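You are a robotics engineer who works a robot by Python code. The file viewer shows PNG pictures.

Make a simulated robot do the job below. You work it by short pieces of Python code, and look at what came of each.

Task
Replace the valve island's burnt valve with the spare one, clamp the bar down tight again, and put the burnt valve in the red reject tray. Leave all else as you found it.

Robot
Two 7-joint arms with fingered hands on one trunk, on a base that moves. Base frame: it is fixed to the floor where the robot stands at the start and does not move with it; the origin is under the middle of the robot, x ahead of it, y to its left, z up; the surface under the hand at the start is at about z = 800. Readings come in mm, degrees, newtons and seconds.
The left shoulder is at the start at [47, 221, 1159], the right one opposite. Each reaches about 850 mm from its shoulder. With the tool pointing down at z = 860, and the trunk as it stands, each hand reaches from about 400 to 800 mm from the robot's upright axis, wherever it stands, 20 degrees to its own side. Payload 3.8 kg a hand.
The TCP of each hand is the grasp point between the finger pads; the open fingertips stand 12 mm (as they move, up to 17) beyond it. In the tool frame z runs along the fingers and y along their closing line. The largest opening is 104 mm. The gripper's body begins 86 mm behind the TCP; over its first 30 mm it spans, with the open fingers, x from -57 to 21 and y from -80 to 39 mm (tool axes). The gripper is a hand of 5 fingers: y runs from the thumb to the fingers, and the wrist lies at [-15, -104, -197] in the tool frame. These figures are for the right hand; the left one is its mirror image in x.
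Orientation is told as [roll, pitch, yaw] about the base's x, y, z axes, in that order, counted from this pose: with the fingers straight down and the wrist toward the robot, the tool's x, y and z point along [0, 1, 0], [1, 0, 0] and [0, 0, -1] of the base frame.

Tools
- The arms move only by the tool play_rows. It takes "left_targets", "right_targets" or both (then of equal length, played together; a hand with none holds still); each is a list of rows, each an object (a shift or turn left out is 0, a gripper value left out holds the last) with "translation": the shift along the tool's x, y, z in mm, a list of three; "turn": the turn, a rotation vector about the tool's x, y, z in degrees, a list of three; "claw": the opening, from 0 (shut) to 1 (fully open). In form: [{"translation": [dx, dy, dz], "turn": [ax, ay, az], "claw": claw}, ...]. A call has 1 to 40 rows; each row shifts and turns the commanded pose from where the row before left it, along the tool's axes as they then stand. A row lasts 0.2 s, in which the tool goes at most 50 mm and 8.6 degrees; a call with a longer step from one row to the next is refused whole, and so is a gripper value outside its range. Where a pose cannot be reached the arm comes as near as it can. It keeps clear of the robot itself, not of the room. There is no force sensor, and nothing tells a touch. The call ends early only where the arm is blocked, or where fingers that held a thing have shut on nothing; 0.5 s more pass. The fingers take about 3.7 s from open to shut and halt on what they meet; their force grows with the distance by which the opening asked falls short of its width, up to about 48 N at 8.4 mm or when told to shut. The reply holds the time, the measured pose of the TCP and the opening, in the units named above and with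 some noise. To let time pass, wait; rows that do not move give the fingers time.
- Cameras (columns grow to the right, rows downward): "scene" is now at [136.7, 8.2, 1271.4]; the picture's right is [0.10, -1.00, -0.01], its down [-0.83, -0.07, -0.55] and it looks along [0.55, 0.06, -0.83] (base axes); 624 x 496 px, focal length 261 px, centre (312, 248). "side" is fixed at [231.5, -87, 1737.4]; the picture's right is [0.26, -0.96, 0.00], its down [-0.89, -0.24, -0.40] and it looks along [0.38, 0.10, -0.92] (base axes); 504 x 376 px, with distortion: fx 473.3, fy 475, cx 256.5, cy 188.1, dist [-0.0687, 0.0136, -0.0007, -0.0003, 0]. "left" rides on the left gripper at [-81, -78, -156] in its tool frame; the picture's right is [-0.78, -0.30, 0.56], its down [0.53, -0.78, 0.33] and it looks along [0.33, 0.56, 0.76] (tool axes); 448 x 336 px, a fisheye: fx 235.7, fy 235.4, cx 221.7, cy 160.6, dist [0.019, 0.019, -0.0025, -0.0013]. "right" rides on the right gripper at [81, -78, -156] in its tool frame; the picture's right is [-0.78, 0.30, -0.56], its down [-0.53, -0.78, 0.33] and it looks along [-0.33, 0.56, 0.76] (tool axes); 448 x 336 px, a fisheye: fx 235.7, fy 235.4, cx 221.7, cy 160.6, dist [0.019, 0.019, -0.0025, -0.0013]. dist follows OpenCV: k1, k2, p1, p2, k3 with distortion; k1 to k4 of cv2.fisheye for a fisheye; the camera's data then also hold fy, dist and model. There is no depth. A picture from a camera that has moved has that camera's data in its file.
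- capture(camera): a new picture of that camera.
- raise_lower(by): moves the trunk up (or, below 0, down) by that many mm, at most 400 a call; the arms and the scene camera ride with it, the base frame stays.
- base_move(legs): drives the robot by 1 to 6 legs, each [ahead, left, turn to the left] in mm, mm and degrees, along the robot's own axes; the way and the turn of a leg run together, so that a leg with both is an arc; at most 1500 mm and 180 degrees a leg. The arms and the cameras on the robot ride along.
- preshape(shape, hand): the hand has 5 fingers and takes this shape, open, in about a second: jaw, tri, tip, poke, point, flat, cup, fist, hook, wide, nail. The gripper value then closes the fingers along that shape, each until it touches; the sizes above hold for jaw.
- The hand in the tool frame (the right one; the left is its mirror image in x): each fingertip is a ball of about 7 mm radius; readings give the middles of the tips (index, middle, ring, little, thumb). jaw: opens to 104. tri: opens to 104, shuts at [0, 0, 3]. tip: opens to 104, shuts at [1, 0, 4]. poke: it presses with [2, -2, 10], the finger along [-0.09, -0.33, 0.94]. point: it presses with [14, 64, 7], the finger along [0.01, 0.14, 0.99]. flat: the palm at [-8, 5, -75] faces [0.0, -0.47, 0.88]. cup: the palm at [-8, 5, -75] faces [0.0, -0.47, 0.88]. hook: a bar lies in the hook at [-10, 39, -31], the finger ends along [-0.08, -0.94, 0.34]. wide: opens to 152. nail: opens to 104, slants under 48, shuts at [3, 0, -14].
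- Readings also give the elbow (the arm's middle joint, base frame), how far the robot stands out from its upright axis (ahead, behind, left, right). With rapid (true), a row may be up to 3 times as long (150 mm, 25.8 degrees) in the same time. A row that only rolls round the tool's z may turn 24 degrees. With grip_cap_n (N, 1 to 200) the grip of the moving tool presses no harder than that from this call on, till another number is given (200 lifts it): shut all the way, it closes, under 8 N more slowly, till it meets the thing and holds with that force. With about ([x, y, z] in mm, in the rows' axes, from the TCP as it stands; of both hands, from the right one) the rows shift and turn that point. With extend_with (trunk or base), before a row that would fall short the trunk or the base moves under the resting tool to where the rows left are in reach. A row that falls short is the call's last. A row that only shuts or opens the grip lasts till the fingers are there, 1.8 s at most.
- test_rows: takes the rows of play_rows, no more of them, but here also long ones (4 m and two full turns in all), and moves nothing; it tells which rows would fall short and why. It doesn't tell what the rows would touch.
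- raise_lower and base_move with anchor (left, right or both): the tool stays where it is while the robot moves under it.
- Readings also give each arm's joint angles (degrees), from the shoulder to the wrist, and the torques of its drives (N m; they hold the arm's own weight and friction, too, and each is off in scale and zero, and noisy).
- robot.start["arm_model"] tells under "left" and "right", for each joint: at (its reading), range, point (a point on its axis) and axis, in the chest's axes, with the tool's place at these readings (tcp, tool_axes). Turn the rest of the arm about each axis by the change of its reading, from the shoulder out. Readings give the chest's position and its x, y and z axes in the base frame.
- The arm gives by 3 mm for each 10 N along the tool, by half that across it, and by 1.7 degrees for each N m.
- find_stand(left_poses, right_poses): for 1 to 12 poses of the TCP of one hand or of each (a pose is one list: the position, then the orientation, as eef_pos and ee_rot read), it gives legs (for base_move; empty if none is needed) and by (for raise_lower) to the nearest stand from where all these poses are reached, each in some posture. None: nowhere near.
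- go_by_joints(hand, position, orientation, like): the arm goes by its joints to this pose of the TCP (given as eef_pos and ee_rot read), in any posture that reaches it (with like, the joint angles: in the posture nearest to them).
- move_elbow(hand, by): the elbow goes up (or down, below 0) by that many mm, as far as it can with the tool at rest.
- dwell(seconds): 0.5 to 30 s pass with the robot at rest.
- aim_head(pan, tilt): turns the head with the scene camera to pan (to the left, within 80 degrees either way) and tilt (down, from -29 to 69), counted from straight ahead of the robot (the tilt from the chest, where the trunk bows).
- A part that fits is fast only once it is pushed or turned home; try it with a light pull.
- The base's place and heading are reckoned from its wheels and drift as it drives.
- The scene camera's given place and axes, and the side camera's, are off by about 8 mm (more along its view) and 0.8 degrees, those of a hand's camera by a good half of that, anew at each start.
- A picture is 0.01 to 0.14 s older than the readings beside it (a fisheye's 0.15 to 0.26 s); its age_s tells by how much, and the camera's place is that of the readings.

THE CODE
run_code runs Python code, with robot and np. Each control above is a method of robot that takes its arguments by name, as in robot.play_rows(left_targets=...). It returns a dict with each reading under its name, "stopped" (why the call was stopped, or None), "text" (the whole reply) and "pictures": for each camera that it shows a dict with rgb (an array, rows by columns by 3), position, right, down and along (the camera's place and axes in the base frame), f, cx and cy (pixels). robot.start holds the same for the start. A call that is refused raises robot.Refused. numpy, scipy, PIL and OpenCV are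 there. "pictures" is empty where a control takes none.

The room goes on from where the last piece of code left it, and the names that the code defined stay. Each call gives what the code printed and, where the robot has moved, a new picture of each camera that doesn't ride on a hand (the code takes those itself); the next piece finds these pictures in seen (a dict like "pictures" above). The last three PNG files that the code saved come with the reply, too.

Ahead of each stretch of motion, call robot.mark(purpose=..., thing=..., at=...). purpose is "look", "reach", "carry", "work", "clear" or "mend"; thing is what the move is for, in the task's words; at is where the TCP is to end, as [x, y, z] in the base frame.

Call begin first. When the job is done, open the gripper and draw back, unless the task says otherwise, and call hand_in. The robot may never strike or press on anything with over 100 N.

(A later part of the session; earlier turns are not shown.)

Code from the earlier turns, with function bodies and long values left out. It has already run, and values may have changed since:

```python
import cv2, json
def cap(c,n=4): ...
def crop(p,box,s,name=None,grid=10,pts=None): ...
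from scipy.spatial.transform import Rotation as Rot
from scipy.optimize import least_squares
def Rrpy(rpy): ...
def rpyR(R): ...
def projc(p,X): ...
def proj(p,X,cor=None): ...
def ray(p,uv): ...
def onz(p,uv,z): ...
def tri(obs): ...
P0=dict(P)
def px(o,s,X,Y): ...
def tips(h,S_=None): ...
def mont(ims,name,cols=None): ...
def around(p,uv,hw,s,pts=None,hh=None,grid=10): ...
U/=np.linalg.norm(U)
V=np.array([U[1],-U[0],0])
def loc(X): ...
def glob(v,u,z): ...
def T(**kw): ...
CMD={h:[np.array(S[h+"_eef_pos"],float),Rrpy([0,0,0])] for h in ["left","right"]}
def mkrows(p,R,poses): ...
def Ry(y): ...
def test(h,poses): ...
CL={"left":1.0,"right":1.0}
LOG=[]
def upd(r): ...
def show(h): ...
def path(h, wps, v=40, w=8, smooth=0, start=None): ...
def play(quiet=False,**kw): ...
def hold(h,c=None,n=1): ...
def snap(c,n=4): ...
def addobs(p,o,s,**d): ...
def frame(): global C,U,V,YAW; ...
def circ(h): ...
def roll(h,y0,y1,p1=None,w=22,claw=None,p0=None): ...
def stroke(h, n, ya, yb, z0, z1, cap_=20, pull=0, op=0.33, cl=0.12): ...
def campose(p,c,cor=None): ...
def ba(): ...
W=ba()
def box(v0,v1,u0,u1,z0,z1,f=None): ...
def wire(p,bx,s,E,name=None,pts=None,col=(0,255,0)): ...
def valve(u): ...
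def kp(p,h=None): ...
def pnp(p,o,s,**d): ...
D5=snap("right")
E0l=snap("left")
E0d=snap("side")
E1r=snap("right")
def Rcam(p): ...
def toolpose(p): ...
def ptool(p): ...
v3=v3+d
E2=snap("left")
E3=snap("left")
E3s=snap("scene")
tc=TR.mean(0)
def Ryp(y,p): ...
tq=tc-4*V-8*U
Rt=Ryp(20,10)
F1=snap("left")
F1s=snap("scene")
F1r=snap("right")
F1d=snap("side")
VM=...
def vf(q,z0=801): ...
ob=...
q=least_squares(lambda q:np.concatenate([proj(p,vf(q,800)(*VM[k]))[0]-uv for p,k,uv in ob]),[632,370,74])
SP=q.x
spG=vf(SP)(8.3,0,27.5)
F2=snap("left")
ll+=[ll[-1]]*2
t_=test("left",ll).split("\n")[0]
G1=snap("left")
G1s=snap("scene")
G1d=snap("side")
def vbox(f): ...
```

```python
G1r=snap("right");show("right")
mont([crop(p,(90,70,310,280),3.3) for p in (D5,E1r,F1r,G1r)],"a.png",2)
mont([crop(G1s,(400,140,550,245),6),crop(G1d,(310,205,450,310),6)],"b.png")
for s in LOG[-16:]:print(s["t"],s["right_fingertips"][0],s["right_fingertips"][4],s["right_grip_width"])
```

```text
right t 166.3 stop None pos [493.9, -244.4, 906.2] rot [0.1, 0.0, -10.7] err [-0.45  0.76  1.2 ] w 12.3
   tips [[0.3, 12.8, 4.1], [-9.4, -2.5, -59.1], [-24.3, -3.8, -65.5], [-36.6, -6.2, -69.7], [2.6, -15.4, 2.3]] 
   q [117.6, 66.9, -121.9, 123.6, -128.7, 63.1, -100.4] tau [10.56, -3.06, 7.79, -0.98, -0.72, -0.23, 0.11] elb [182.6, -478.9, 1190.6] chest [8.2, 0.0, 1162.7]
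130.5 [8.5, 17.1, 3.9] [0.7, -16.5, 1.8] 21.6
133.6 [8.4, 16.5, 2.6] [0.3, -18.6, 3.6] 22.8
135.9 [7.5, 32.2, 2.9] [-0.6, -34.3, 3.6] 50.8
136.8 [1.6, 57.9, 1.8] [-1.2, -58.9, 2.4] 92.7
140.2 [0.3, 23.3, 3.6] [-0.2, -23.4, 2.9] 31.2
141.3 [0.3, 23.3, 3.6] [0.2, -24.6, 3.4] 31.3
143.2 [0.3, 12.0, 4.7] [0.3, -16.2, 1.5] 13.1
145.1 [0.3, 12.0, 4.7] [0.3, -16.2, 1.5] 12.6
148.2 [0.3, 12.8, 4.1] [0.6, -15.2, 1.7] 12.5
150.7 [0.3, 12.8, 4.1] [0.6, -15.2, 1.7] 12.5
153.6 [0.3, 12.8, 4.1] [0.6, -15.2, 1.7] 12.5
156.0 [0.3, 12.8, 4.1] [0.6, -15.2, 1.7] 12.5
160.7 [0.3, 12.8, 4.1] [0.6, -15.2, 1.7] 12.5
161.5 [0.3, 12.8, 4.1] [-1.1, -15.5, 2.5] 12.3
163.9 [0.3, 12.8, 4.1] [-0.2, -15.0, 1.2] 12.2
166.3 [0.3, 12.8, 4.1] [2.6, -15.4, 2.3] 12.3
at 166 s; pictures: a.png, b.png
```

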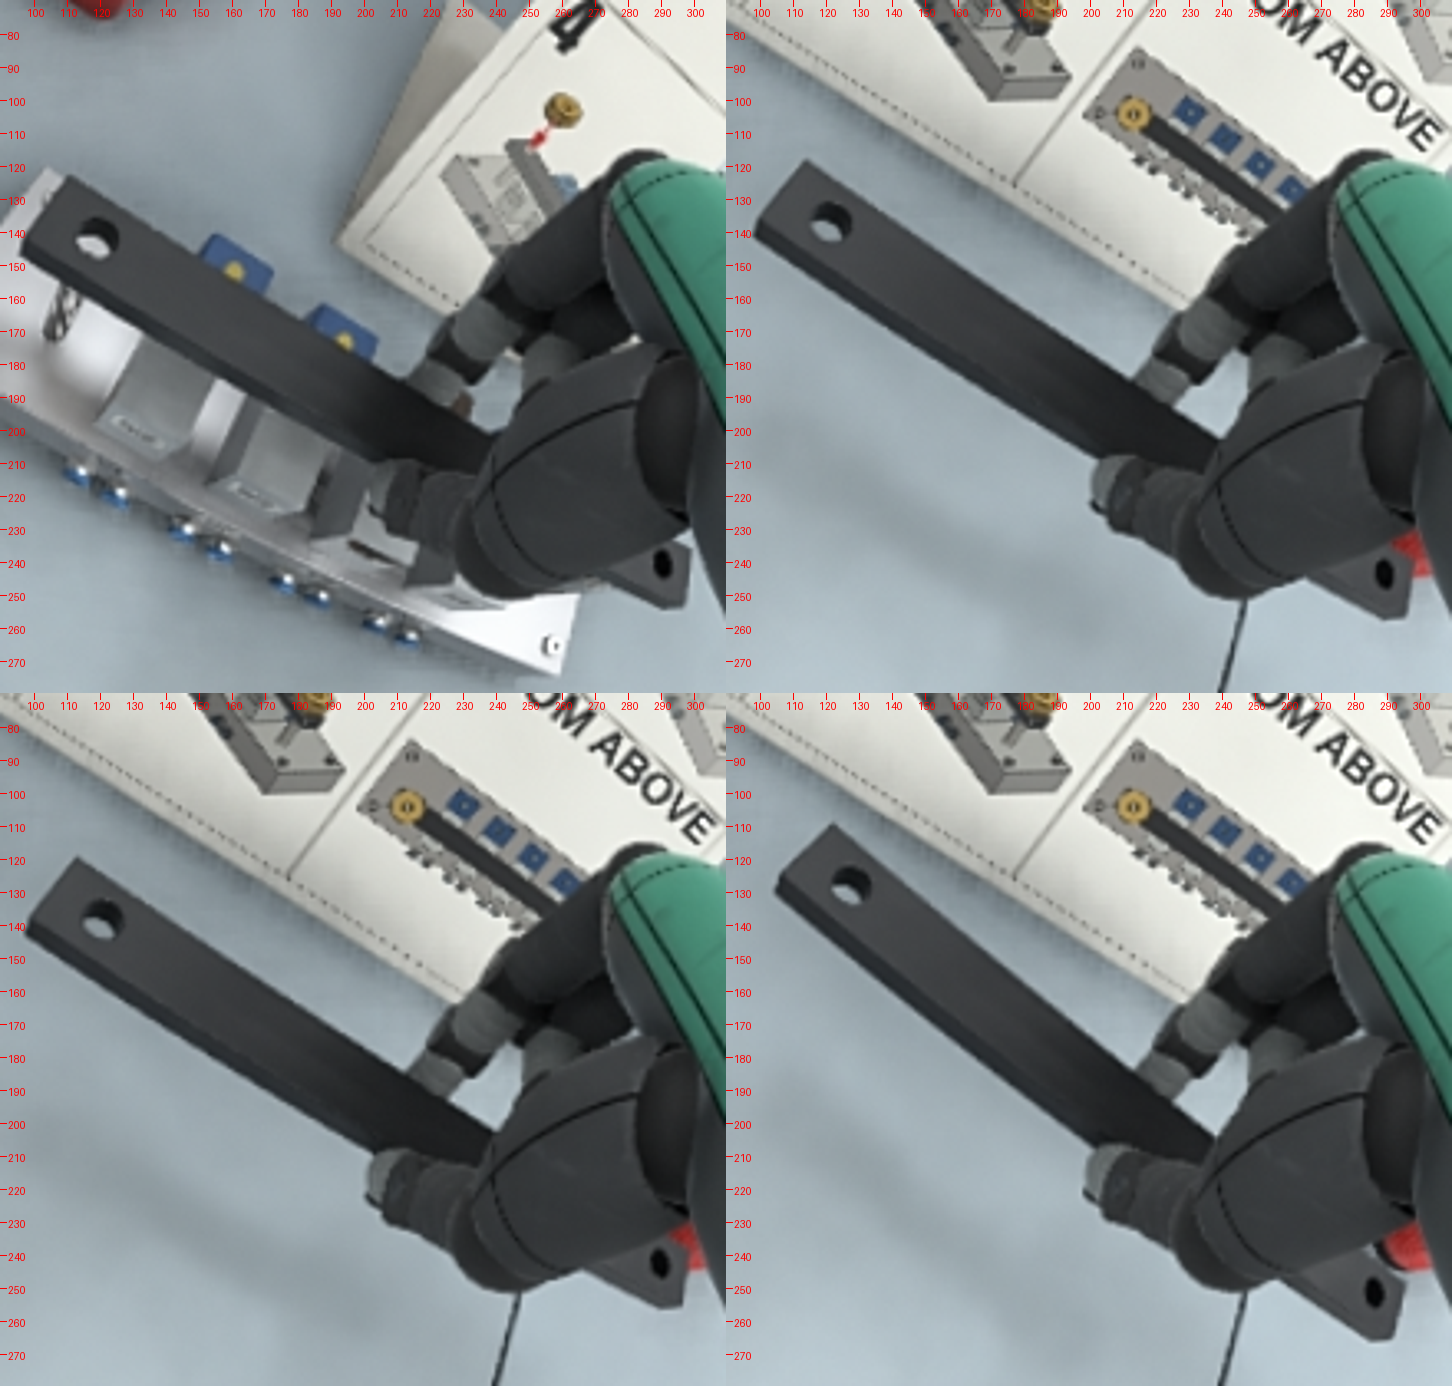

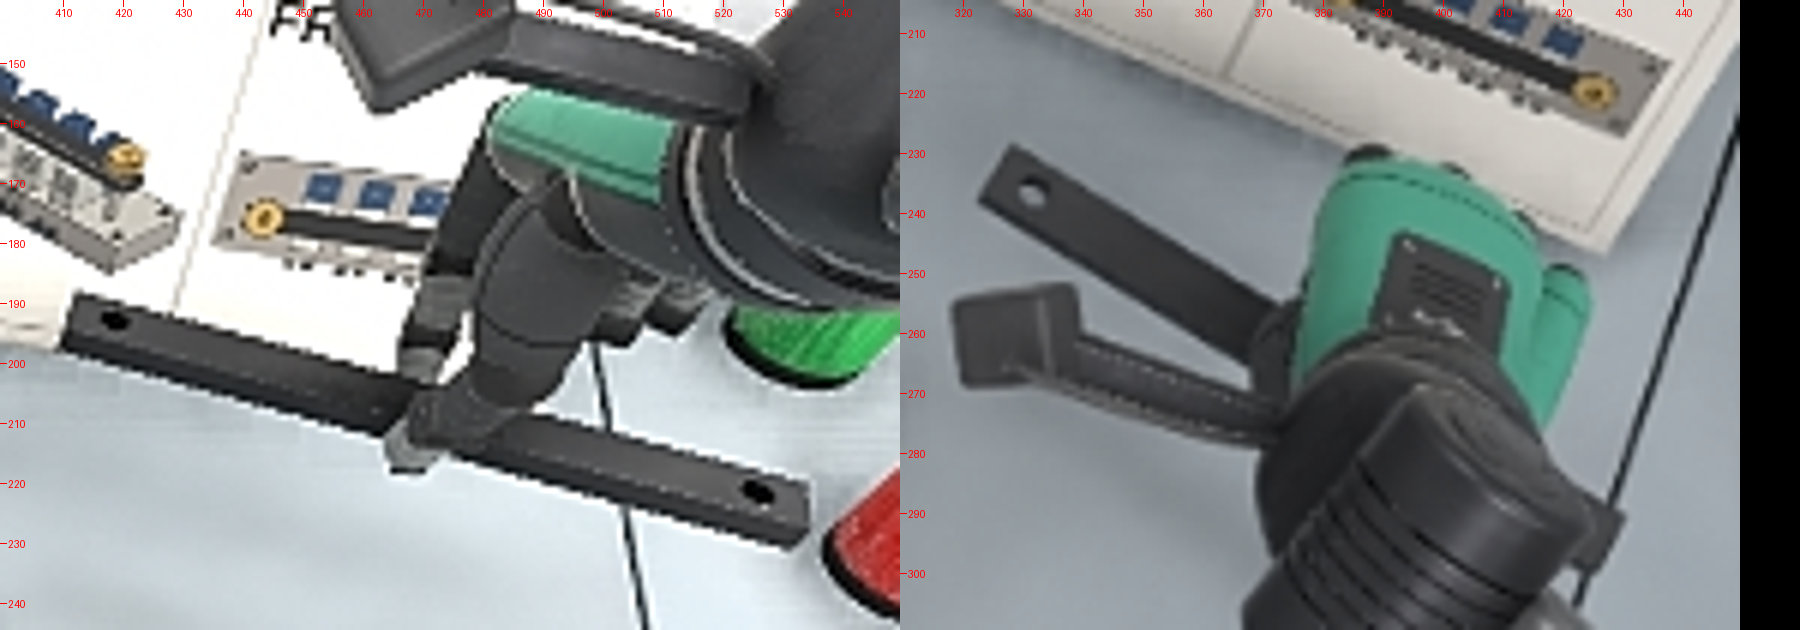

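```python
VM["botFR"]=(-20,-11,0)
ob=[(G1,k,px((170,120),8,*v)) for k,v in dict(led=(421,502),cBL=(338,490),cBR=(470,403),cFR=(530,520),cFL=(383,612),bFR=(675,836),bFL=(515,922),botFR=(770,870)).items()]
for z0 in (799,800,801):
    q=least_squares(lambda q:np.concatenate([proj(p,vf(q,z0)(*VM[k]))[0]-uv for p,k,uv in ob]),SP);print(q.x,q.fun)
    if z0==800:SP2=q.x
t,R=toolpose(G1);print(t,rpyR(R))
d=vf(SP2)(8.3,0,0)-t;d[2]=0
spG2=CMD["left"][0]+d;spG2[2]=828.7;yS=SP[2]+.7*(SP2[2]-rpyR(R)[2]);print(d,yS)
robot.mark(purpose="reach",thing="spare valve",at=spG2.tolist())
ll=path("left",[(spG2+[0,0,18],Ry(yS)),(spG2,Ry(yS))],v=9)
r=play(left=ll,right=hold("right"),grip_cap_n=18)
r=play(left=hold("left",.42,3),grip_cap_n=28)
G2=snap("left");G2r=snap("right");show("right")
mont([crop(p,(180,140,275,255),7) for p in (E2,G2)],"a.png")
mont([crop(p,(90,70,310,280),3.3) for p in (G1r,G2r)],"b.png",2)
```

```text
[630.69 368.62  73.1 ] [ 0.08 -0.23 -0.27  0.4   1.09 -0.24 -0.66 -0.04 -1.02 -0.13 -0.33  0.49 -0.84  0.19  1.9  -0.59]
[630.98 368.06  73.11] [ 0.   -0.33 -0.4   0.3   1.05 -0.41 -0.66 -0.13 -1.12 -0.16 -0.22  0.62 -0.85  0.38  2.07 -0.46]
[631.27 367.5   73.12] [-0.07 -0.44 -0.53  0.2   1.01 -0.58 -0.67 -0.23 -1.23 -0.19 -0.12  0.75 -0.87  0.57  2.23 -0.33]
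[633.63 374.72 856.97] [-0.06  0.09 73.  ]
[-0.24  1.28  0.  ] 73.14098790573205
left t 167.7 stop None pos [632.9, 378.0, 825.6] rot [0.1, 0.0, 72.9] err [ 1.12  0.62 -3.1 ] w 75.5
   tips [[-8.9, 43.8, 3.4], [8.2, 44.5, 4.4], [25.0, -7.3, -54.7], [35.8, -7.6, -62.1], [0.2, -45.2, 3.2]] 
   q [96.7, 37.1, -114.8, 62.5, 63.6, -75.8, 108.5] tau [24.07, -0.88, 7.84, -1.34, -1.0, -0.37, 0.12] elb [293.9, 376.4, 1140.4] chest [8.2, 0.0, 1162.6]
right t 167.7 stop None pos [494.0, -244.3, 906.2] rot [0.1, 0.0, -10.7] err [-0.35  0.86  1.2 ] w 13.7
   tips [[0.4, 13.5, 4.6], [-9.4, -2.5, -59.1], [-24.3, -3.8, -65.5], [-36.6, -6.2, -69.7], [0.1, -16.1, 1.0]] 
   q [117.6, 66.9, -122.0, 123.6, -128.7, 63.1, -100.4] tau [10.42, -3.02, 7.75, -0.64, -0.69, -0.27, 0.13] elb [182.6, -478.9, 1190.6] chest [8.2, 0.0, 1162.6]
left t 169.5 stop None pos [633.0, 377.8, 825.5] rot [0.1, 0.0, 72.9] err [ 1.22  0.42 -3.2 ] w 45.5
   tips [[-8.8, 30.8, 3.2], [9.8, 31.8, 3.8], [24.8, -6.4, -62.9], [37.5, -5.4, -69.0], [1.0, -34.4, 3.1]] 
   q [96.7, 37.1, -114.8, 62.5, 63.6, -75.8, 108.5] tau [24.7, 0.1, 7.98, -1.24, -0.99, -0.38, 0.06] elb [293.9, 376.4, 1140.4] chest [8.3, 0.1, 1162.6]
right t 169.5 stop None pos [494.0, -244.3, 906.1] rot [0.1, 0.0, -10.7] err [-0.35  0.86  1.1 ] w 13.8
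   tips [[0.4, 13.5, 4.6], [-9.4, -2.5, -59.1], [-24.3, -3.8, -65.5], [-36.6, -6.2, -69.7], [0.1, -16.1, 1.0]] 
   q [117.6, 66.9, -122.0, 123.6, -128.7, 63.1, -100.4] tau [10.69, -2.96, 7.78, -0.38, -0.74, -0.26, 0.09] elb [182.6, -478.9, 1190.6] chest [8.3, 0.1, 1162.6]
at 169 s; pictures: scene, side, a.png, b.png
```

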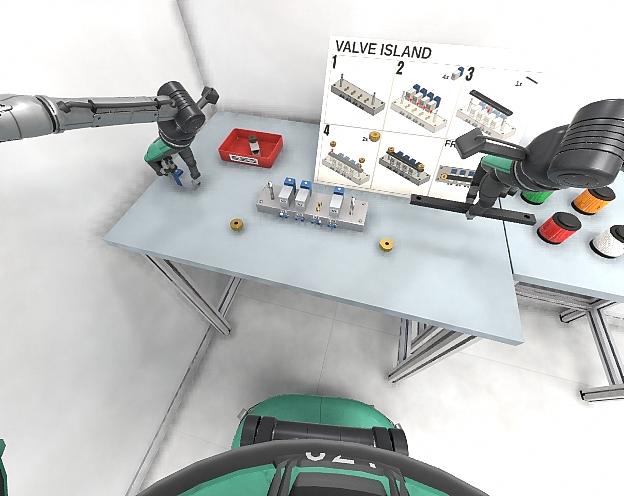

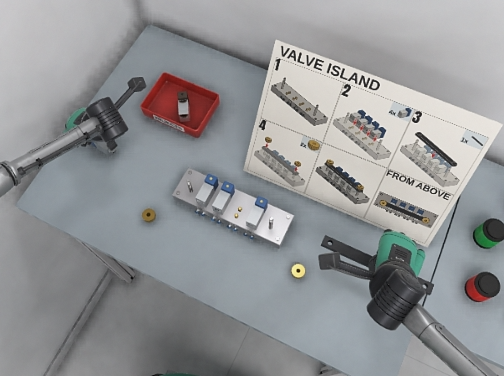

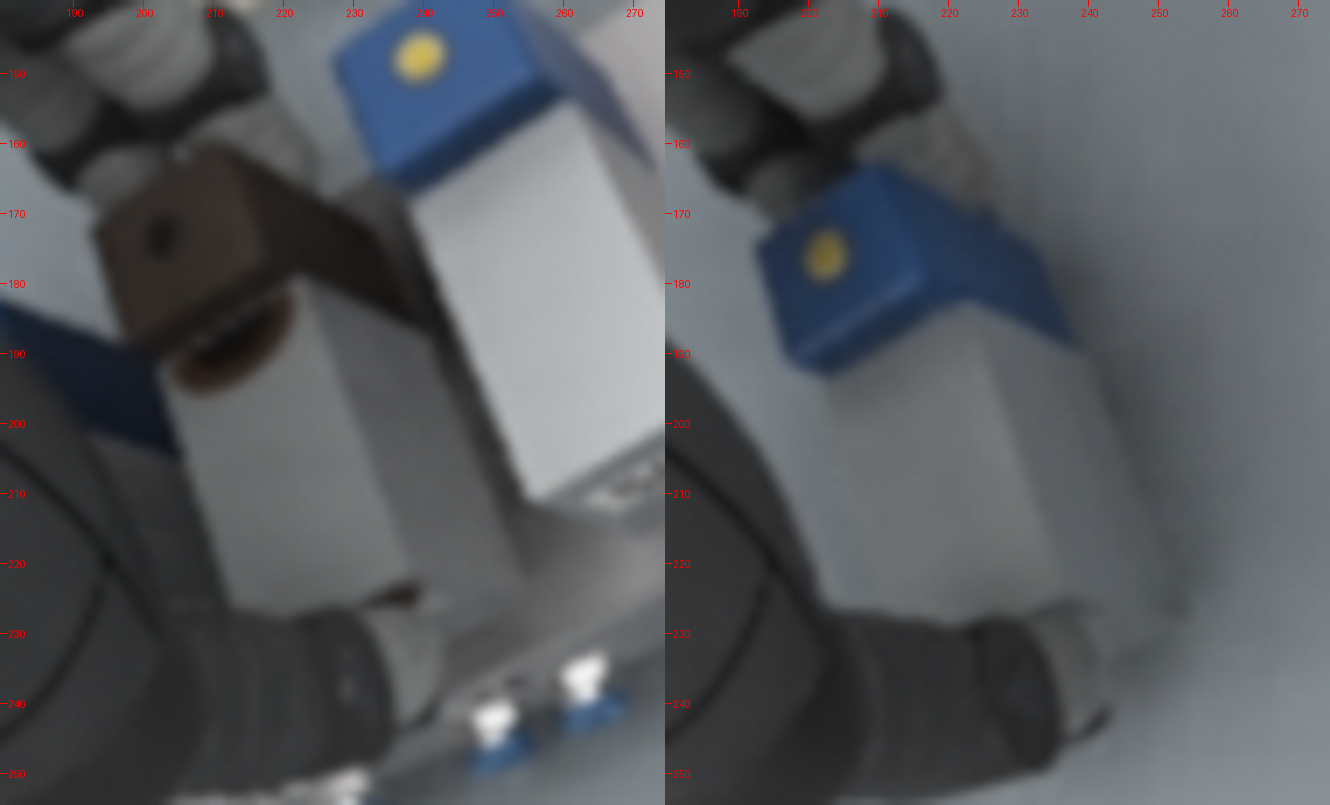

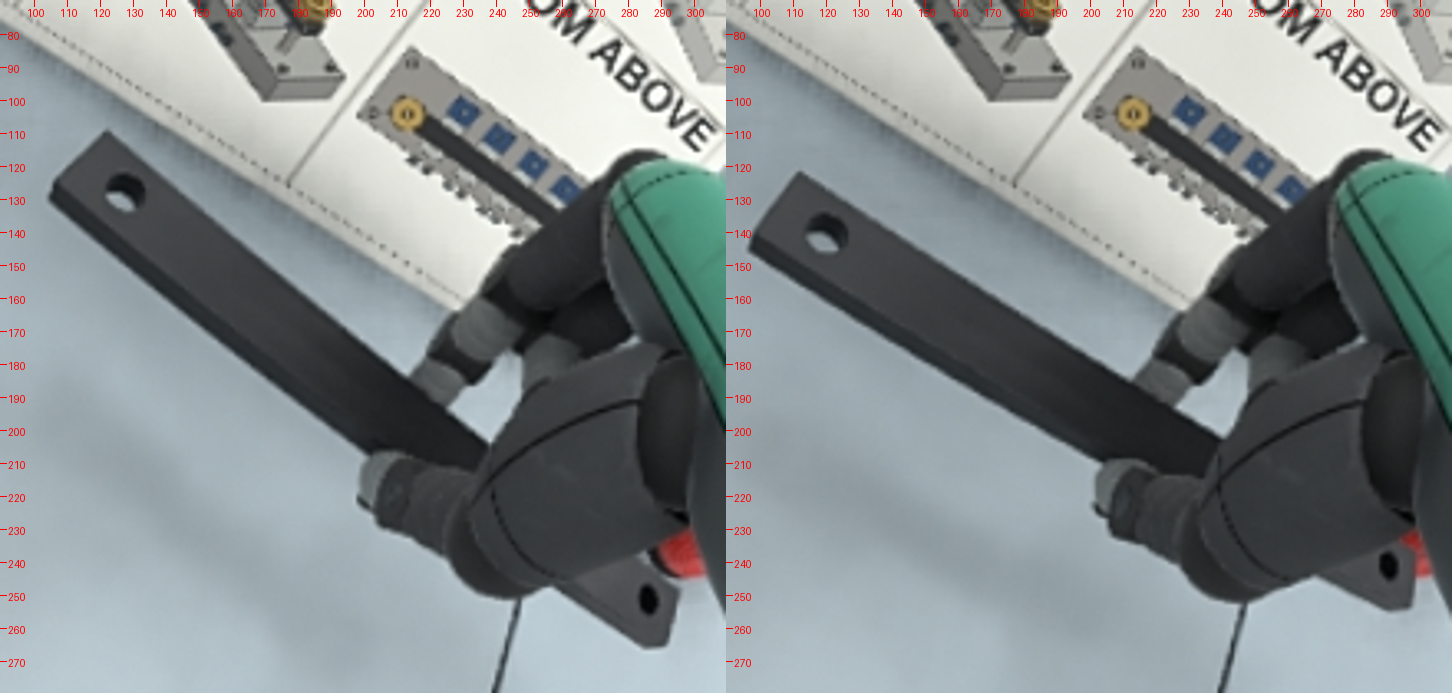

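```python
v3s=v3+2.6*V
robot.mark(purpose="carry",thing="spare valve to the free place",at=v3s.tolist())
ll=path("left",[(spG2+[0,0,35],Ry(yS)),(glob(-5,200,918),Ry(40)),(v3s+[0,0,72]+45*U,Ry(YAW+4)),(v3s+[0,0,62],Ry(YAW)),(v3s+[0,0,46],Ry(YAW))],v=26,w=7,smooth=.6)
ll+=path("left",[(v3s+[0,0,17],Ry(YAW))],v=9,start=ll[-1]);ll+=[ll[-1]]*2
t_=test("left",ll).split("\n")[0];print(t_,len(ll))
if "every" in t_:r=play(left=ll)
H1=snap("left",8);H1s=snap("scene");H1r=snap("right")
crop(H1,(130,100,350,290),6,"a.png",pts=kp(H1,"left"))
mont([crop(H1s,(295,175,345,225),14),crop(F1s,(295,175,345,225),14),crop(F1d,(215,180,265,230),14),crop(E3s,(295,175,345,225),14)],"b.png",2)
```

```text
every row is in reach 24
left t 174.8 stop None pos [563.7, 32.8, 866.4] rot [0.2, 0.3, -10.8] err [ 0.36 -1.19 -3.1 ] w 47.7
   tips [[-8.8, 30.8, 3.2], [8.4, 30.9, 4.2], [25.0, -4.8, -66.8], [37.0, -5.0, -70.5], [-0.1, -35.8, 3.2]] 
   q [104.0, 29.1, -113.0, 97.5, 55.4, -53.6, 74.5] tau [23.5, -0.29, 11.46, -0.48, -0.85, 0.15, 0.11] elb [315.8, 334.8, 1177.5] chest [8.1, 0.0, 1163.0]
at 175 s; pictures: scene, side, a.png, b.png
```

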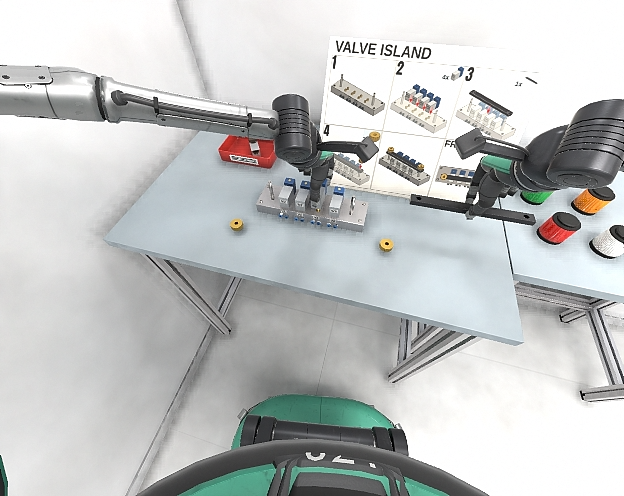

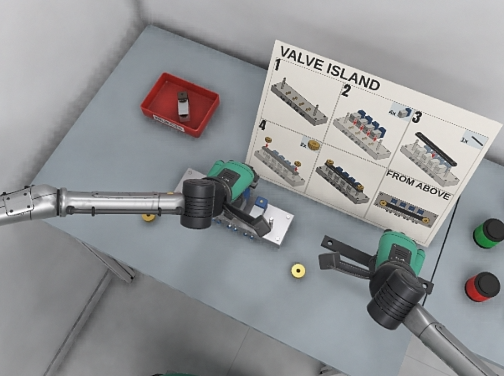

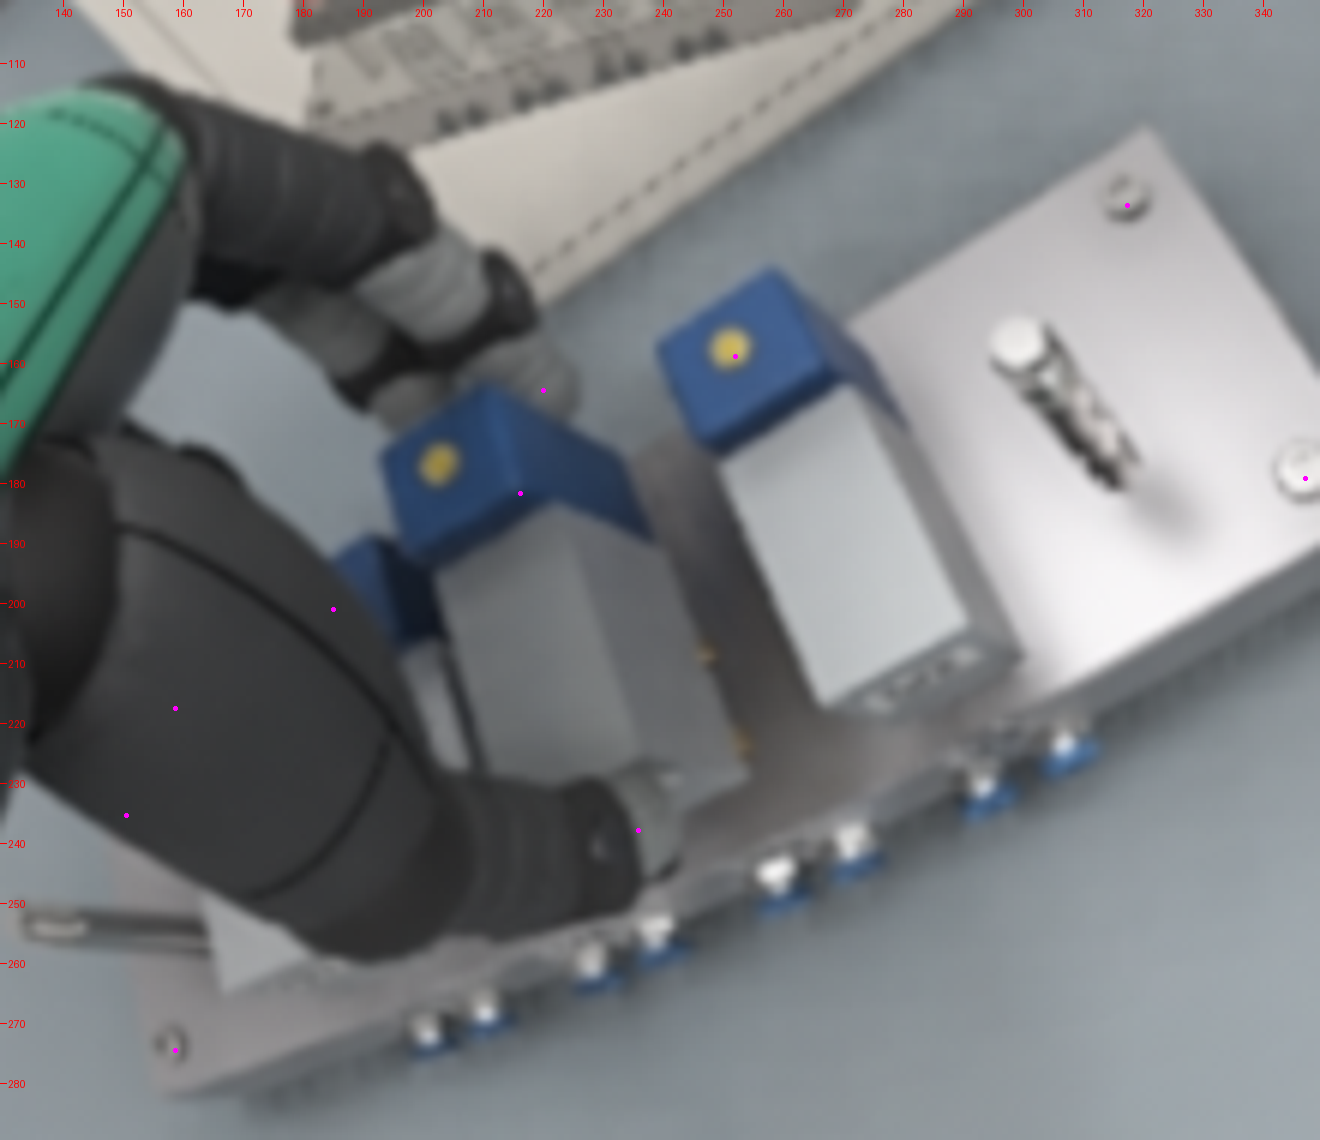

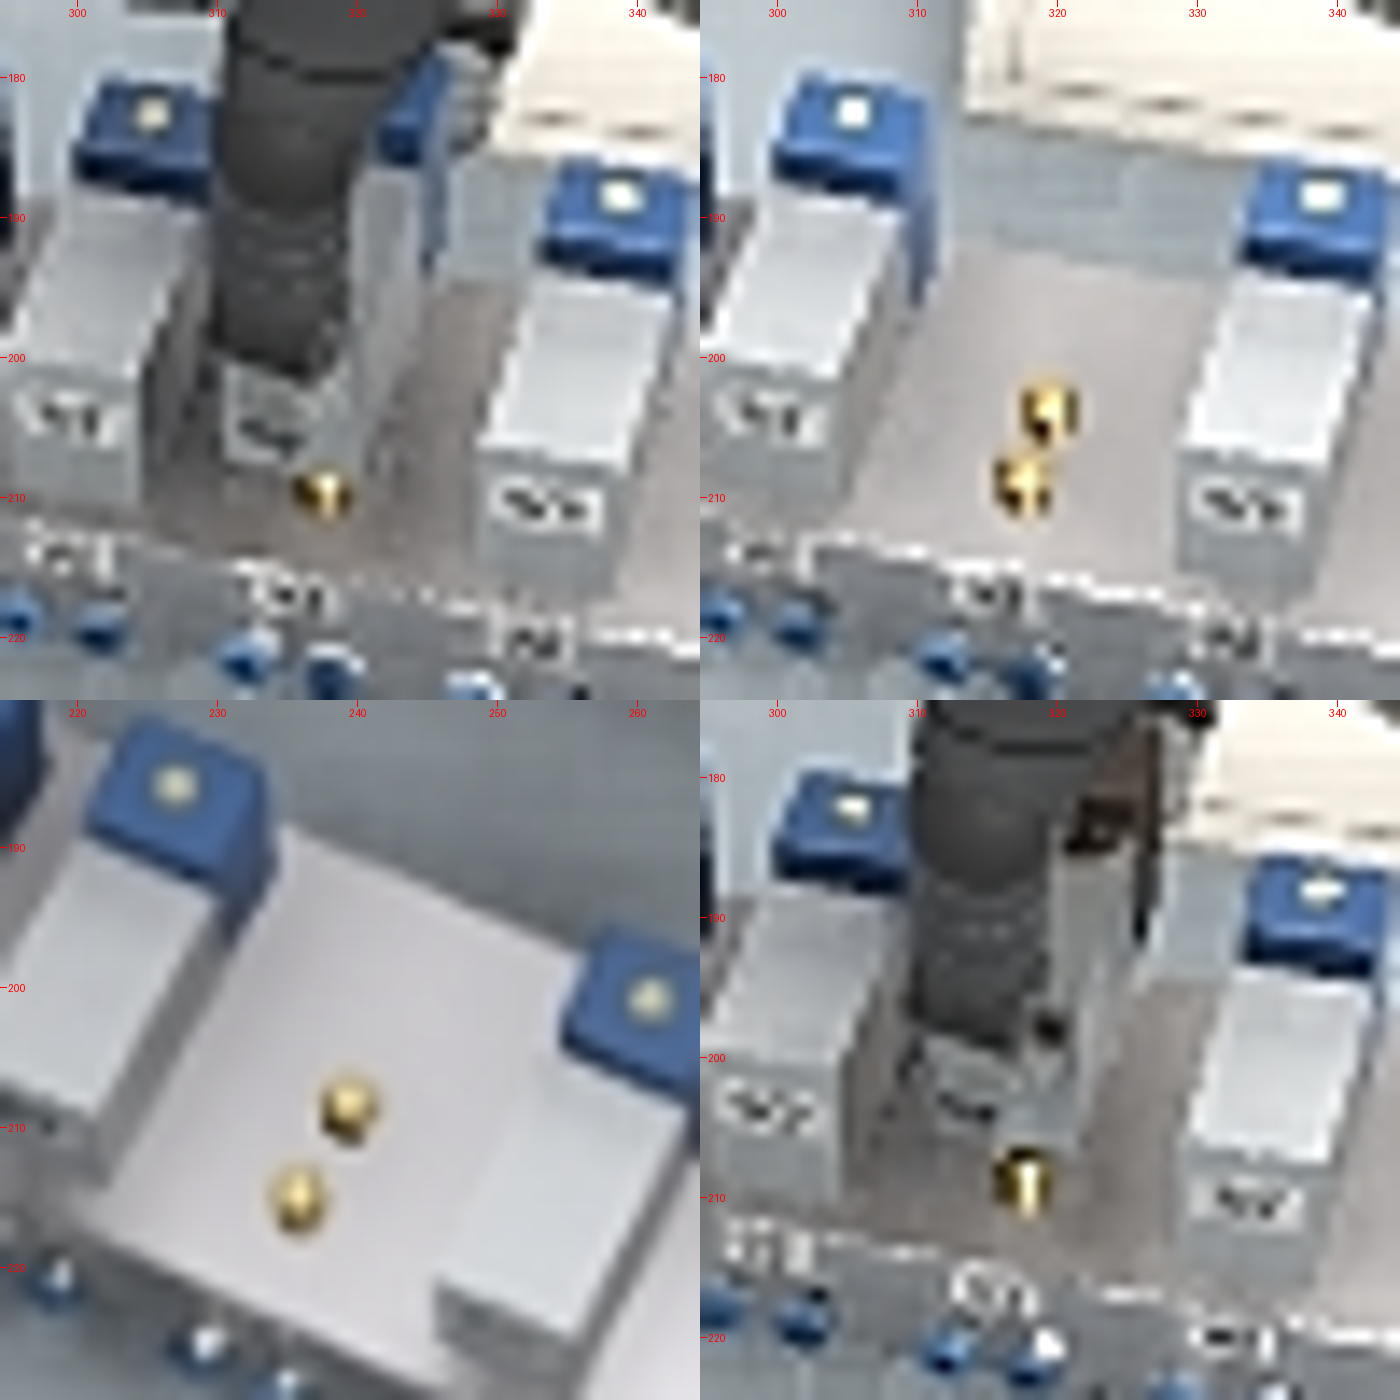

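```python
from scipy.ndimage import map_coordinates, gaussian_filter
def edgepts(p,segs,rng=2.2,n=9):
    im=gaussian_filter(np.sqrt(p["rgb"].astype(float)),(.5,.5,0));out=[]
    for i,(a,b) in enumerate(segs):
        for f in np.linspace(.18,.82,n):
            X=a+(b-a)*f;u=proj(p,[X,X+(b-a)*.01]);t=u[1]-u[0];t/=np.linalg.norm(t);nn=np.array([-t[1],t[0]])
            s=np.arange(-rng-.5,rng+.51,.1);g=0
            v=np.mean([[map_coordinates(im[:,:,c],(u[0]+s[:,None]*nn+k*t)[:,::-1].T,order=3,mode="nearest",prefilter=False) for c in range(3)] for k in(-.7,0,.7)],0)
            g=np.linalg.norm(v[:,10:]-v[:,:-10],axis=0);j=g.argmax()
            if 0<j<len(g)-1 and g[j]>.12:out.append((i,f,u[0]+s[j+5]*nn,nn))
    return out
VE=[((36.5,11,38),(36.5,-11,38)),((36.5,11,38),(19.7,11,38)),((36.5,-11,38),(36.5,-11,2)),((36.5,-11,2),(19.7,-11,2)),((19.7,11,31.7),(19.7,-11,31.7)),((19.7,-11,31.7),(19.7,-11,2)),
    ((19.7,-11,31.7),(-20,-11,31.7)),((17,11,31.7),(-14,11,31.7)),((19.7,-11,0),(-20,-11,0)),((-20,-11,0),(-20,0,0))]
VE=[(np.array(a,float),np.array(b,float)) for a,b in VE]
def vpose(q,u0):
    Rq=Rot.from_rotvec(np.radians(q[3:])).as_matrix();o=np.array([0,0,20.])
    return lambda v,u,z:glob(*(Rq@(np.array([v,u,z])-o)+o+q[:3]+[0,u0,825]))
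def fitvalve(p,u0,q0,sig,use=None):
    q=np.array(q0,float);E=[VE[i] for i in (use or range(len(VE)))]
    for it in range(3):
        f=vpose(q,u0);e=edgepts(p,[(f(*a),f(*b)) for a,b in E],rng=2.5 if it==0 else 1.5)
        def res(q):
            f=vpose(q,u0);uv=proj(p,[f(*(E[i][0]+(E[i][1]-E[i][0])*t)) for i,t,_,_ in e])
            return np.r_[[(a-x[2])@x[3]/.6 for a,x in zip(uv,e)],(q-q0)/sig]
        s=least_squares(res,q,loss="soft_l1");q=s.x
    rr=s.fun[:-6]*.6;ids=np.array([x[0] for x in e])
    print("q",q,"edge res",np.array([rr[ids==i].mean() if (ids==i).any() else np.nan for i in range(len(E))]))
    return q,[x[2] for x in e]
pnp(E2,(130,100),6,l4=(659,288),sBR=(1090,136),sFR=(1281,420),sFL=(101,1034))
pnp(E3,(130,100),6,l4=(741,349),sBR=(1126,203),sFR=(1297,467),sFL=(192,1036))
pnp(H1,(130,100),6,l4=(730,348),sBR=(1126,198),sFR=(1304,470),sFL=(171,1045))
ims=[]
for p,z in [(E2,0),(E3,None),(H1,None)]:
    t,R=toolpose(p);print(loc(t),rpyR(R))
    if z==0:t0=t
    fitvalve(p,-57,np.zeros(6),np.array([3,3,.05,.3,.3,2]),use=[0,1,4,6,7,8])
    q,e=fitvalve(p,-19,np.array([0,0,t[2]-t0[2],0,0,0]),np.array([3,3,.05,.3,.3,2]))
    q,e=fitvalve(p,-19,np.array([0,0,t[2]-t0[2],0,0,0]),np.array([3,3,1,2,2,2]))
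    ims.append(wire(p,(185,150,265,245),7,vbox(vpose(q,-19)),pts=e))
mont(ims,"a.png")
```

```text
pnp [ 0.13  0.01  0.07 -0.02 -0.01 -0.08] res 0.22004605456010043
pnp [ 0.7   0.56  0.   -0.05  0.03 -0.01] res 0.32423907683676134
pnp [ 0.57  0.95  0.49 -0.06  0.03 -0.01] res 0.1879120643340855
[  8.85 -18.35 849.11] [  0.1    0.05 -10.77]
q [-1.1  -0.37  0.01  0.5  -0.19 -0.23] edge res [ 0.91  0.11 -0.74  0.25 -0.25 -0.14]
q [-0.42 -0.94 -0.02  1.25  0.14  1.54] edge res [ 0.11  1.05 -0.55  0.04 -0.78 -0.52  0.11  0.12 -0.04 -1.04]
q [ 2.01 -0.9  -0.02  1.31  8.26  4.65] edge res [-0.11  0.07 -0.17  0.1   0.48 -0.62  0.14  0.04  0.    0.07]
[  8.94 -18.17 872.58] [  0.1    0.04 -10.9 ]
q [-0.77 -0.07  0.    0.33 -0.13 -0.15] edge res [ 0.77  0.02 -0.67  0.32 -0.21 -0.14]
q [-0.95 -0.3  23.47  1.61  1.75  1.46] edge res [ 0.04  0.94 -0.54 -0.01  1.83 -0.63  0.21 -0.14  0.05 -0.12]
q [ 0.16 -0.86 24.73  2.14  8.94  3.84] edge res [-0.07  0.07 -0.1  -0.01  0.42 -0.6   0.2  -0.02  0.12  0.14]
[ 11.35 -17.96 866.6 ] [ -0.02   0.25 -10.76]
q [-0.8  -0.13  0.    0.38 -0.14 -0.23] edge res [ 0.76  0.05 -0.65  0.27 -0.19 -0.15]
q [-1.38  1.15 17.47  0.96  0.02  0.45] edge res [-0.1   1.13 -0.31 -0.06 -1.32 -0.41 -0.    0.39 -0.09 -1.35]
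q [ 1.18  2.85 14.01  0.87  2.19  0.75] edge res [ 0.24  0.4  -0.16 -0.02   nan -0.59  0.11 -0.12  0.27 -0.13]
at 175 s; pictures: a.png
```

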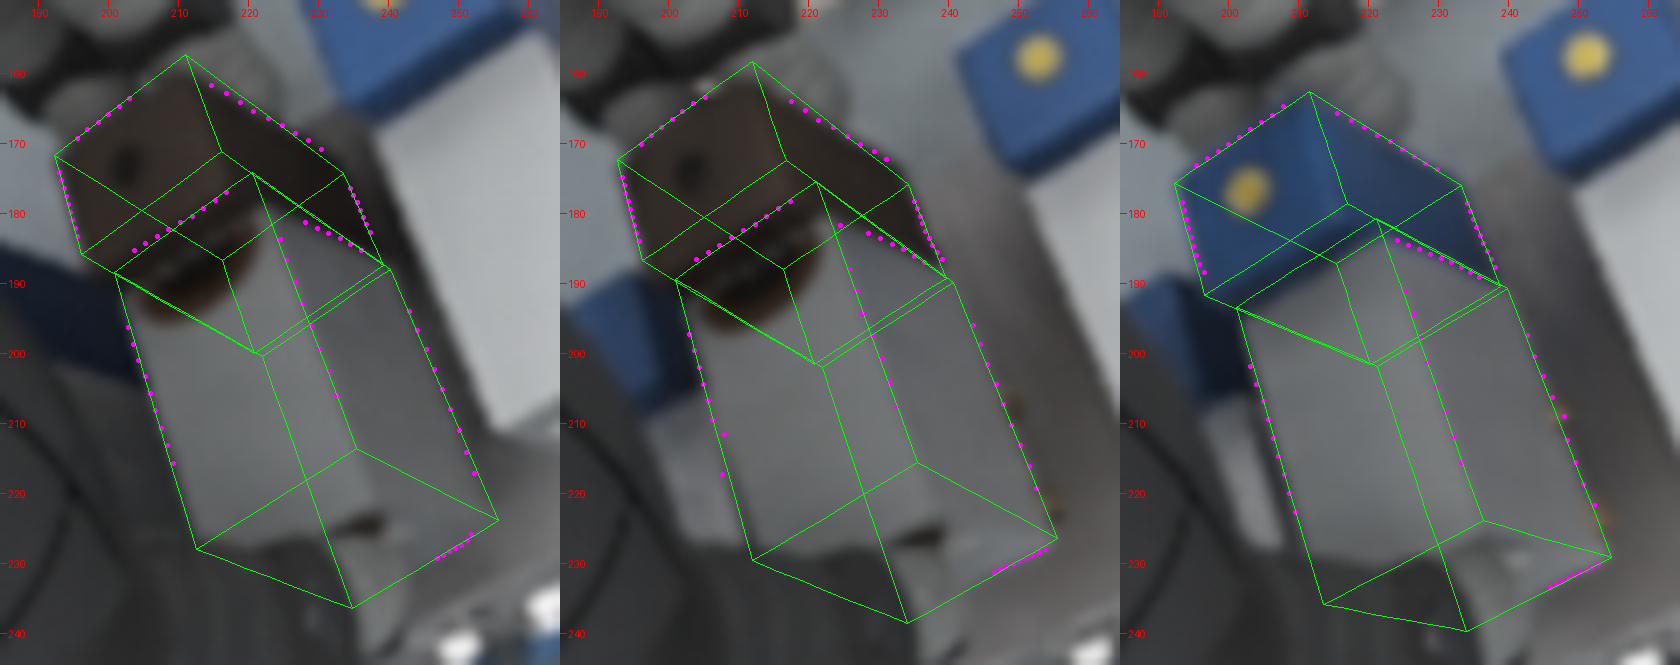

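```python
USE=[0,1,2,3,5,6,7,8,9];EE=[VE[i] for i in USE]
def eres(p,q,e):
    f=vpose(q,-19);uv=proj(p,[f(*(EE[i][0]+(EE[i][1]-EE[i][0])*t)) for i,t,_,_ in e])
    return np.array([(a-x[2])@x[3] for a,x in zip(uv,e)])
f=vpose(np.zeros(6),-19);e0=edgepts(E2,[(f(*a),f(*b)) for a,b in EE],rng=2.5);r0=eres(E2,np.zeros(6),e0);id0=np.array([x[0] for x in e0])
BIAS=np.array([np.median(r0[id0==i]) if (id0==i).any() else 0 for i in range(len(EE))]);print(BIAS,[int((id0==i).sum()) for i in range(len(EE))])
ledb=proj(E2,f(*VM["led"]))[0]-px((130,100),6,437,441)
def dfit(p,q0,sig,led):
    q=np.array(q0,float)
    for it in range(2):
        f=vpose(q,-19);e=edgepts(p,[(f(*a),f(*b)) for a,b in EE],rng=3);ids=np.array([x[0] for x in e])
        s=least_squares(lambda q:np.r_[(eres(p,q,e)-BIAS[ids])/.6,(proj(p,vpose(q,-19)(*VM["led"]))[0]-ledb-led)/.3,(q-q0)/sig],q,loss="soft_l1");q=s.x
    rr=s.fun[:-8]*.6
    print("q",q,"bottom centre",loc(vpose(q,-19)(0,0,0)),"res",np.array([rr[ids==i].mean() if (ids==i).any() else np.nan for i in range(len(EE))]),s.fun[-8:-6]*.3);return q
for p,led in [(E2,(437,441)),(E3,(442,449)),(H1,(439,464))]:
    dz=toolpose(p)[0][2]-t0[2]
    for sg in ([5,5,.05,.1,.1,2],[5,5,.6,2,2,2]):dfit(p,np.array([0,0,dz,0,0,0]),np.array(sg),px((130,100),6,*led))
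```

```text
[-0.3  1.5 -0.6 -0.1 -0.3  1.7  1.2  0.6 -0.5] [8, 9, 9, 7, 9, 9, 9, 9, 8]
q [ 0.07 -0.02 -0.   -0.    0.    0.22] bottom centre [  0.07 -19.02 825.  ] res [ 0.48  0.11 -0.01  0.04 -0.03 -0.45 -0.04 -0.03 -0.22] [-0.1  -0.01]
q [ 0.14 -0.01 -0.03 -0.13  0.35  0.39] bottom centre [  0.01 -19.05 824.97] res [ 0.49  0.08  0.02  0.04 -0.04 -0.4  -0.05 -0.06 -0.19] [-0.13 -0.03]
q [-1.28  0.65 23.48  0.03  0.01 -0.78] bottom centre [ -1.28 -18.34 848.48] res [ 0.95  0.14 -0.01 -0.17  0.03 -0.22 -0.42 -0.01  0.26] [-0.52  0.07]
q [-1.47  0.36 24.09  0.47  0.59 -0.49] bottom centre [ -1.68 -18.48 849.1 ] res [ 0.79  0.14  0.   -0.09  0.02 -0.35 -0.37  0.08  0.08] [-0.49 -0.21]
q [-0.75  2.23 17.49  0.    0.01 -1.59] bottom centre [ -0.75 -16.77 842.49] res [-0.46  0.24 -0.04 -0.15  0.02 -0.04 -1.2   0.2  -0.33] [-0.29  0.05]
q [-0.26  2.56 16.76 -0.25  0.6  -1.3 ] bottom centre [ -0.47 -16.52 841.76] res [-0.32  0.07  0.08 -0.13  0.02  0.04 -1.31  0.19 -0.17] [-0.25  0.05]
at 175 s; pictures: none, as the robot has not moved
```

```python
v3s=v3s-2.1*U+.6*V;yV=YAW+1.0
robot.mark(purpose="carry",thing="spare valve onto its pegs",at=v3s.tolist())
c=CL["left"]
r=play(left=[(v3s+[0,0,14],Ry(yV),c)]+[(v3s+[0,0,11],Ry(yV),c)]*3)
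H2=snap("left",8);H2s=snap("scene")
def track(pa,pb,uv,guess,hw=6,sr=5):
    k=6;big=lambda p:cv2.resize(p["rgb"].astype(np.float32),None,fx=k,fy=k,interpolation=cv2.INTER_CUBIC)
    a=cv2.getRectSubPix(big(pa),(2*hw*k+1,)*2,tuple(float(x) for x in (np.array(uv)+.5)*k-.5))
    b=cv2.getRectSubPix(big(pb),(2*(hw+sr)*k+1,)*2,tuple(float(x) for x in (np.array(guess)+.5)*k-.5))
    m=cv2.matchTemplate(b,a,cv2.TM_CCOEFF_NORMED);_,mx,_,l=cv2.minMaxLoc(m)
    return np.array(guess)+(np.array(l)-sr*k)/k,mx
def autopnp(p,ref,o,s,**d):
    dd={}
    for k,v in d.items():
        uv,mx=track(ref,p,px(o,s,*v),proj(p,W[k])[0])
        if mx>.6:dd[k]=tuple((uv-o+.5)*s)
    print({k:np.round(v) for k,v in dd.items()});pnp(p,o,s,**dd)
REFL=dict(l4=(730,348),sBR=(1126,198),sFR=(1304,470),sFL=(171,1045))
def measv(p):
    autopnp(p,H1,(130,100),6,**REFL);ptool(p)
    led,mx=track(H1,p,px((130,100),6,439,464),px((130,100),6,439,464),sr=9)
    dz=toolpose(p)[0][2]-t0[2];print("led",led,mx,"seated led",proj(p,vpose(np.zeros(6),-19)(*VM["led"]))[0]-ledb)
    for sg in ([5,5,.05,.1,.1,2],[5,5,.6,2,2,2]):q=dfit(p,np.array([0,0,dz,0,0,0]),np.array(sg),led)
    return q
measv(H2)
mont([crop(H2,(170,125,305,250),6),crop(H2s,(295,175,345,225),15)],"a.png")
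```

```text
left t 176.2 stop None pos [563.8, 32.1, 860.9] rot [0.2, 0.3, -9.8] err [ 0.26  0.29 -2.6 ] w 47.5
   tips [[-8.8, 30.8, 3.2], [8.5, 31.2, 4.6], [25.0, -4.8, -66.8], [37.0, -5.0, -70.5], [-0.6, -34.8, 2.4]] 
   q [103.6, 27.9, -113.9, 96.6, 54.8, -53.6, 76.4] tau [23.44, 0.63, 11.49, -0.55, -0.86, 0.1, 0.08] elb [317.2, 336.9, 1176.0] chest [6.9, -0.7, 1163.2]
{'l4': array([700., 349.]), 'sBR': array([1114.,  201.]), 'sFR': array([1293.,  486.]), 'sFL': array([ 136., 1043.])}
pnp [ 0.74 -0.2   1.74  0.08  0.05 -0.01] res 0.28698504015642357
tool by camera [ 12.29 -20.36 860.26] [-0.04  0.28 -9.73] minus cmd [ 0.8  -0.53 -3.24]
led [202.33 176.67] 0.9803186058998108 seated led [209.8  181.03]
q [ 0.28 -0.65 11.14 -0.02  0.01 -0.08] bottom centre [  0.28 -19.66 836.14] res [-0.54  0.18 -0.02 -0.02 -0.02 -0.32  0.03  0.15 -0.26] [0.03 0.11]
q [ 0.85 -0.24 10.33 -0.64  0.99  0.29] bottom centre [  0.5  -19.47 835.33] res [-0.32  0.02  0.18 -0.09 -0.03 -0.11 -0.04  0.06 -0.09] [0.01 0.13]
at 176 s; pictures: scene, side, a.png
```

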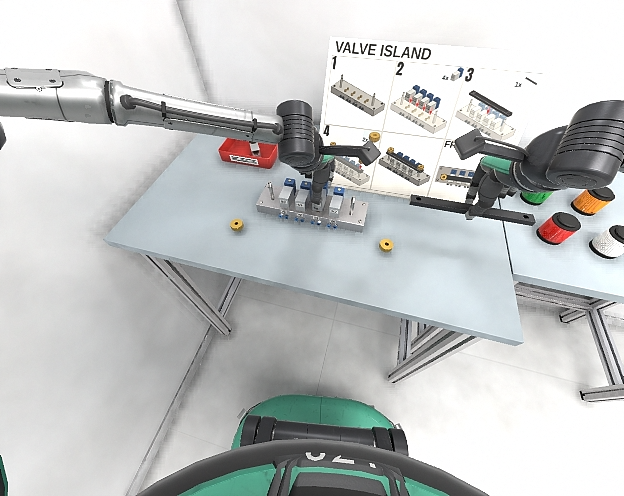

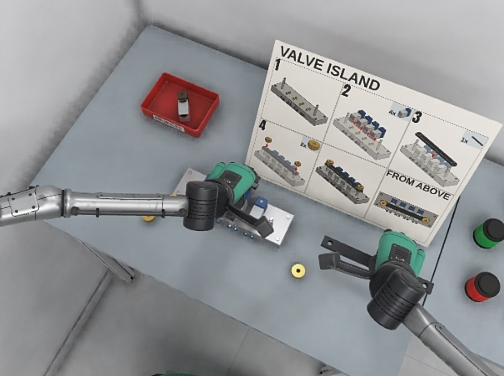

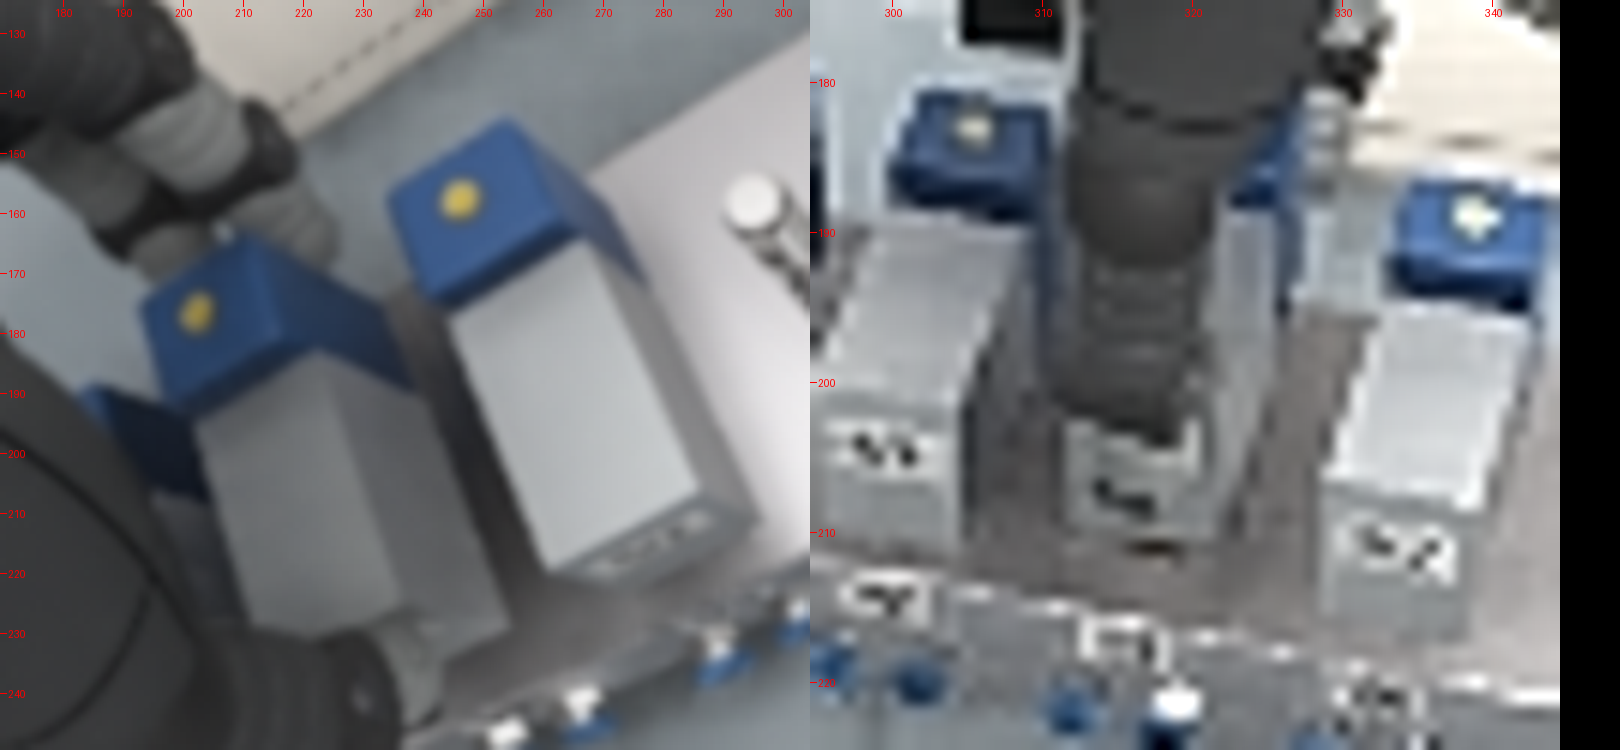

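```python
v3s=v3s+.4*U-.3*V
robot.mark(purpose="work",thing="push the spare valve onto its pegs",at=v3s.tolist())
r=play(left=[(v3s+[0,0,z],Ry(yV),c) for z in (9.5,8,6.5,5,3.5,2,.5,0,0)])
H3=snap("left",8);H3s=snap("scene");measv(H3)
mont([crop(H3,(170,125,305,250),6),crop(H3s,(295,175,345,225),15)],"a.png")
```

```text
left t 178.5 stop None pos [562.5, 31.7, 850.8] rot [0.2, 0.2, -9.8] err [-0.82 -0.56 -1.7 ] w 46.9
   tips [[-8.8, 29.9, 4.4], [8.5, 30.1, 4.0], [25.0, -4.8, -66.8], [37.0, -5.0, -70.5], [-0.6, -34.8, 2.4]] 
   q [102.5, 27.9, -114.1, 96.5, 53.0, -53.2, 77.4] tau [21.58, -0.11, 9.99, 0.02, -0.44, 0.0, 0.03] elb [319.6, 330.8, 1167.7] chest [6.8, -0.8, 1163.2]
{'l4': array([665., 315.]), 'sBR': array([1098.,  166.]), 'sFR': array([1285.,  459.]), 'sFL': array([  99., 1038.])}
pnp [ 0.18  0.8   0.88 -0.02  0.05 -0.11] res 0.2697601636615161
tool by camera [ 11.31 -20.03 850.54] [ 0.02  0.09 -9.75] minus cmd [ 0.12 -0.47 -1.96]
led [202.33 177.  ] 0.9896408915519714 seated led [202.9  176.74]
q [-0.63 -0.29  1.41  0.   -0.01  0.43] bottom centre [ -0.63 -19.29 826.41] res [-0.59 -0.24  0.09  0.42 -0.22 -0.09  0.15 -0.1  -0.81] [-0.24 -0.15]
q [ 0.07  0.5  -0.15 -0.15 -0.93 -0.1 ] bottom centre [  0.4  -18.55 824.86] res [-0.28 -0.38  0.15  0.41 -0.14 -0.02 -0.05 -0.01 -0.28] [-0.06  0.16]
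at 179 s; pictures: scene, side, a.png
```

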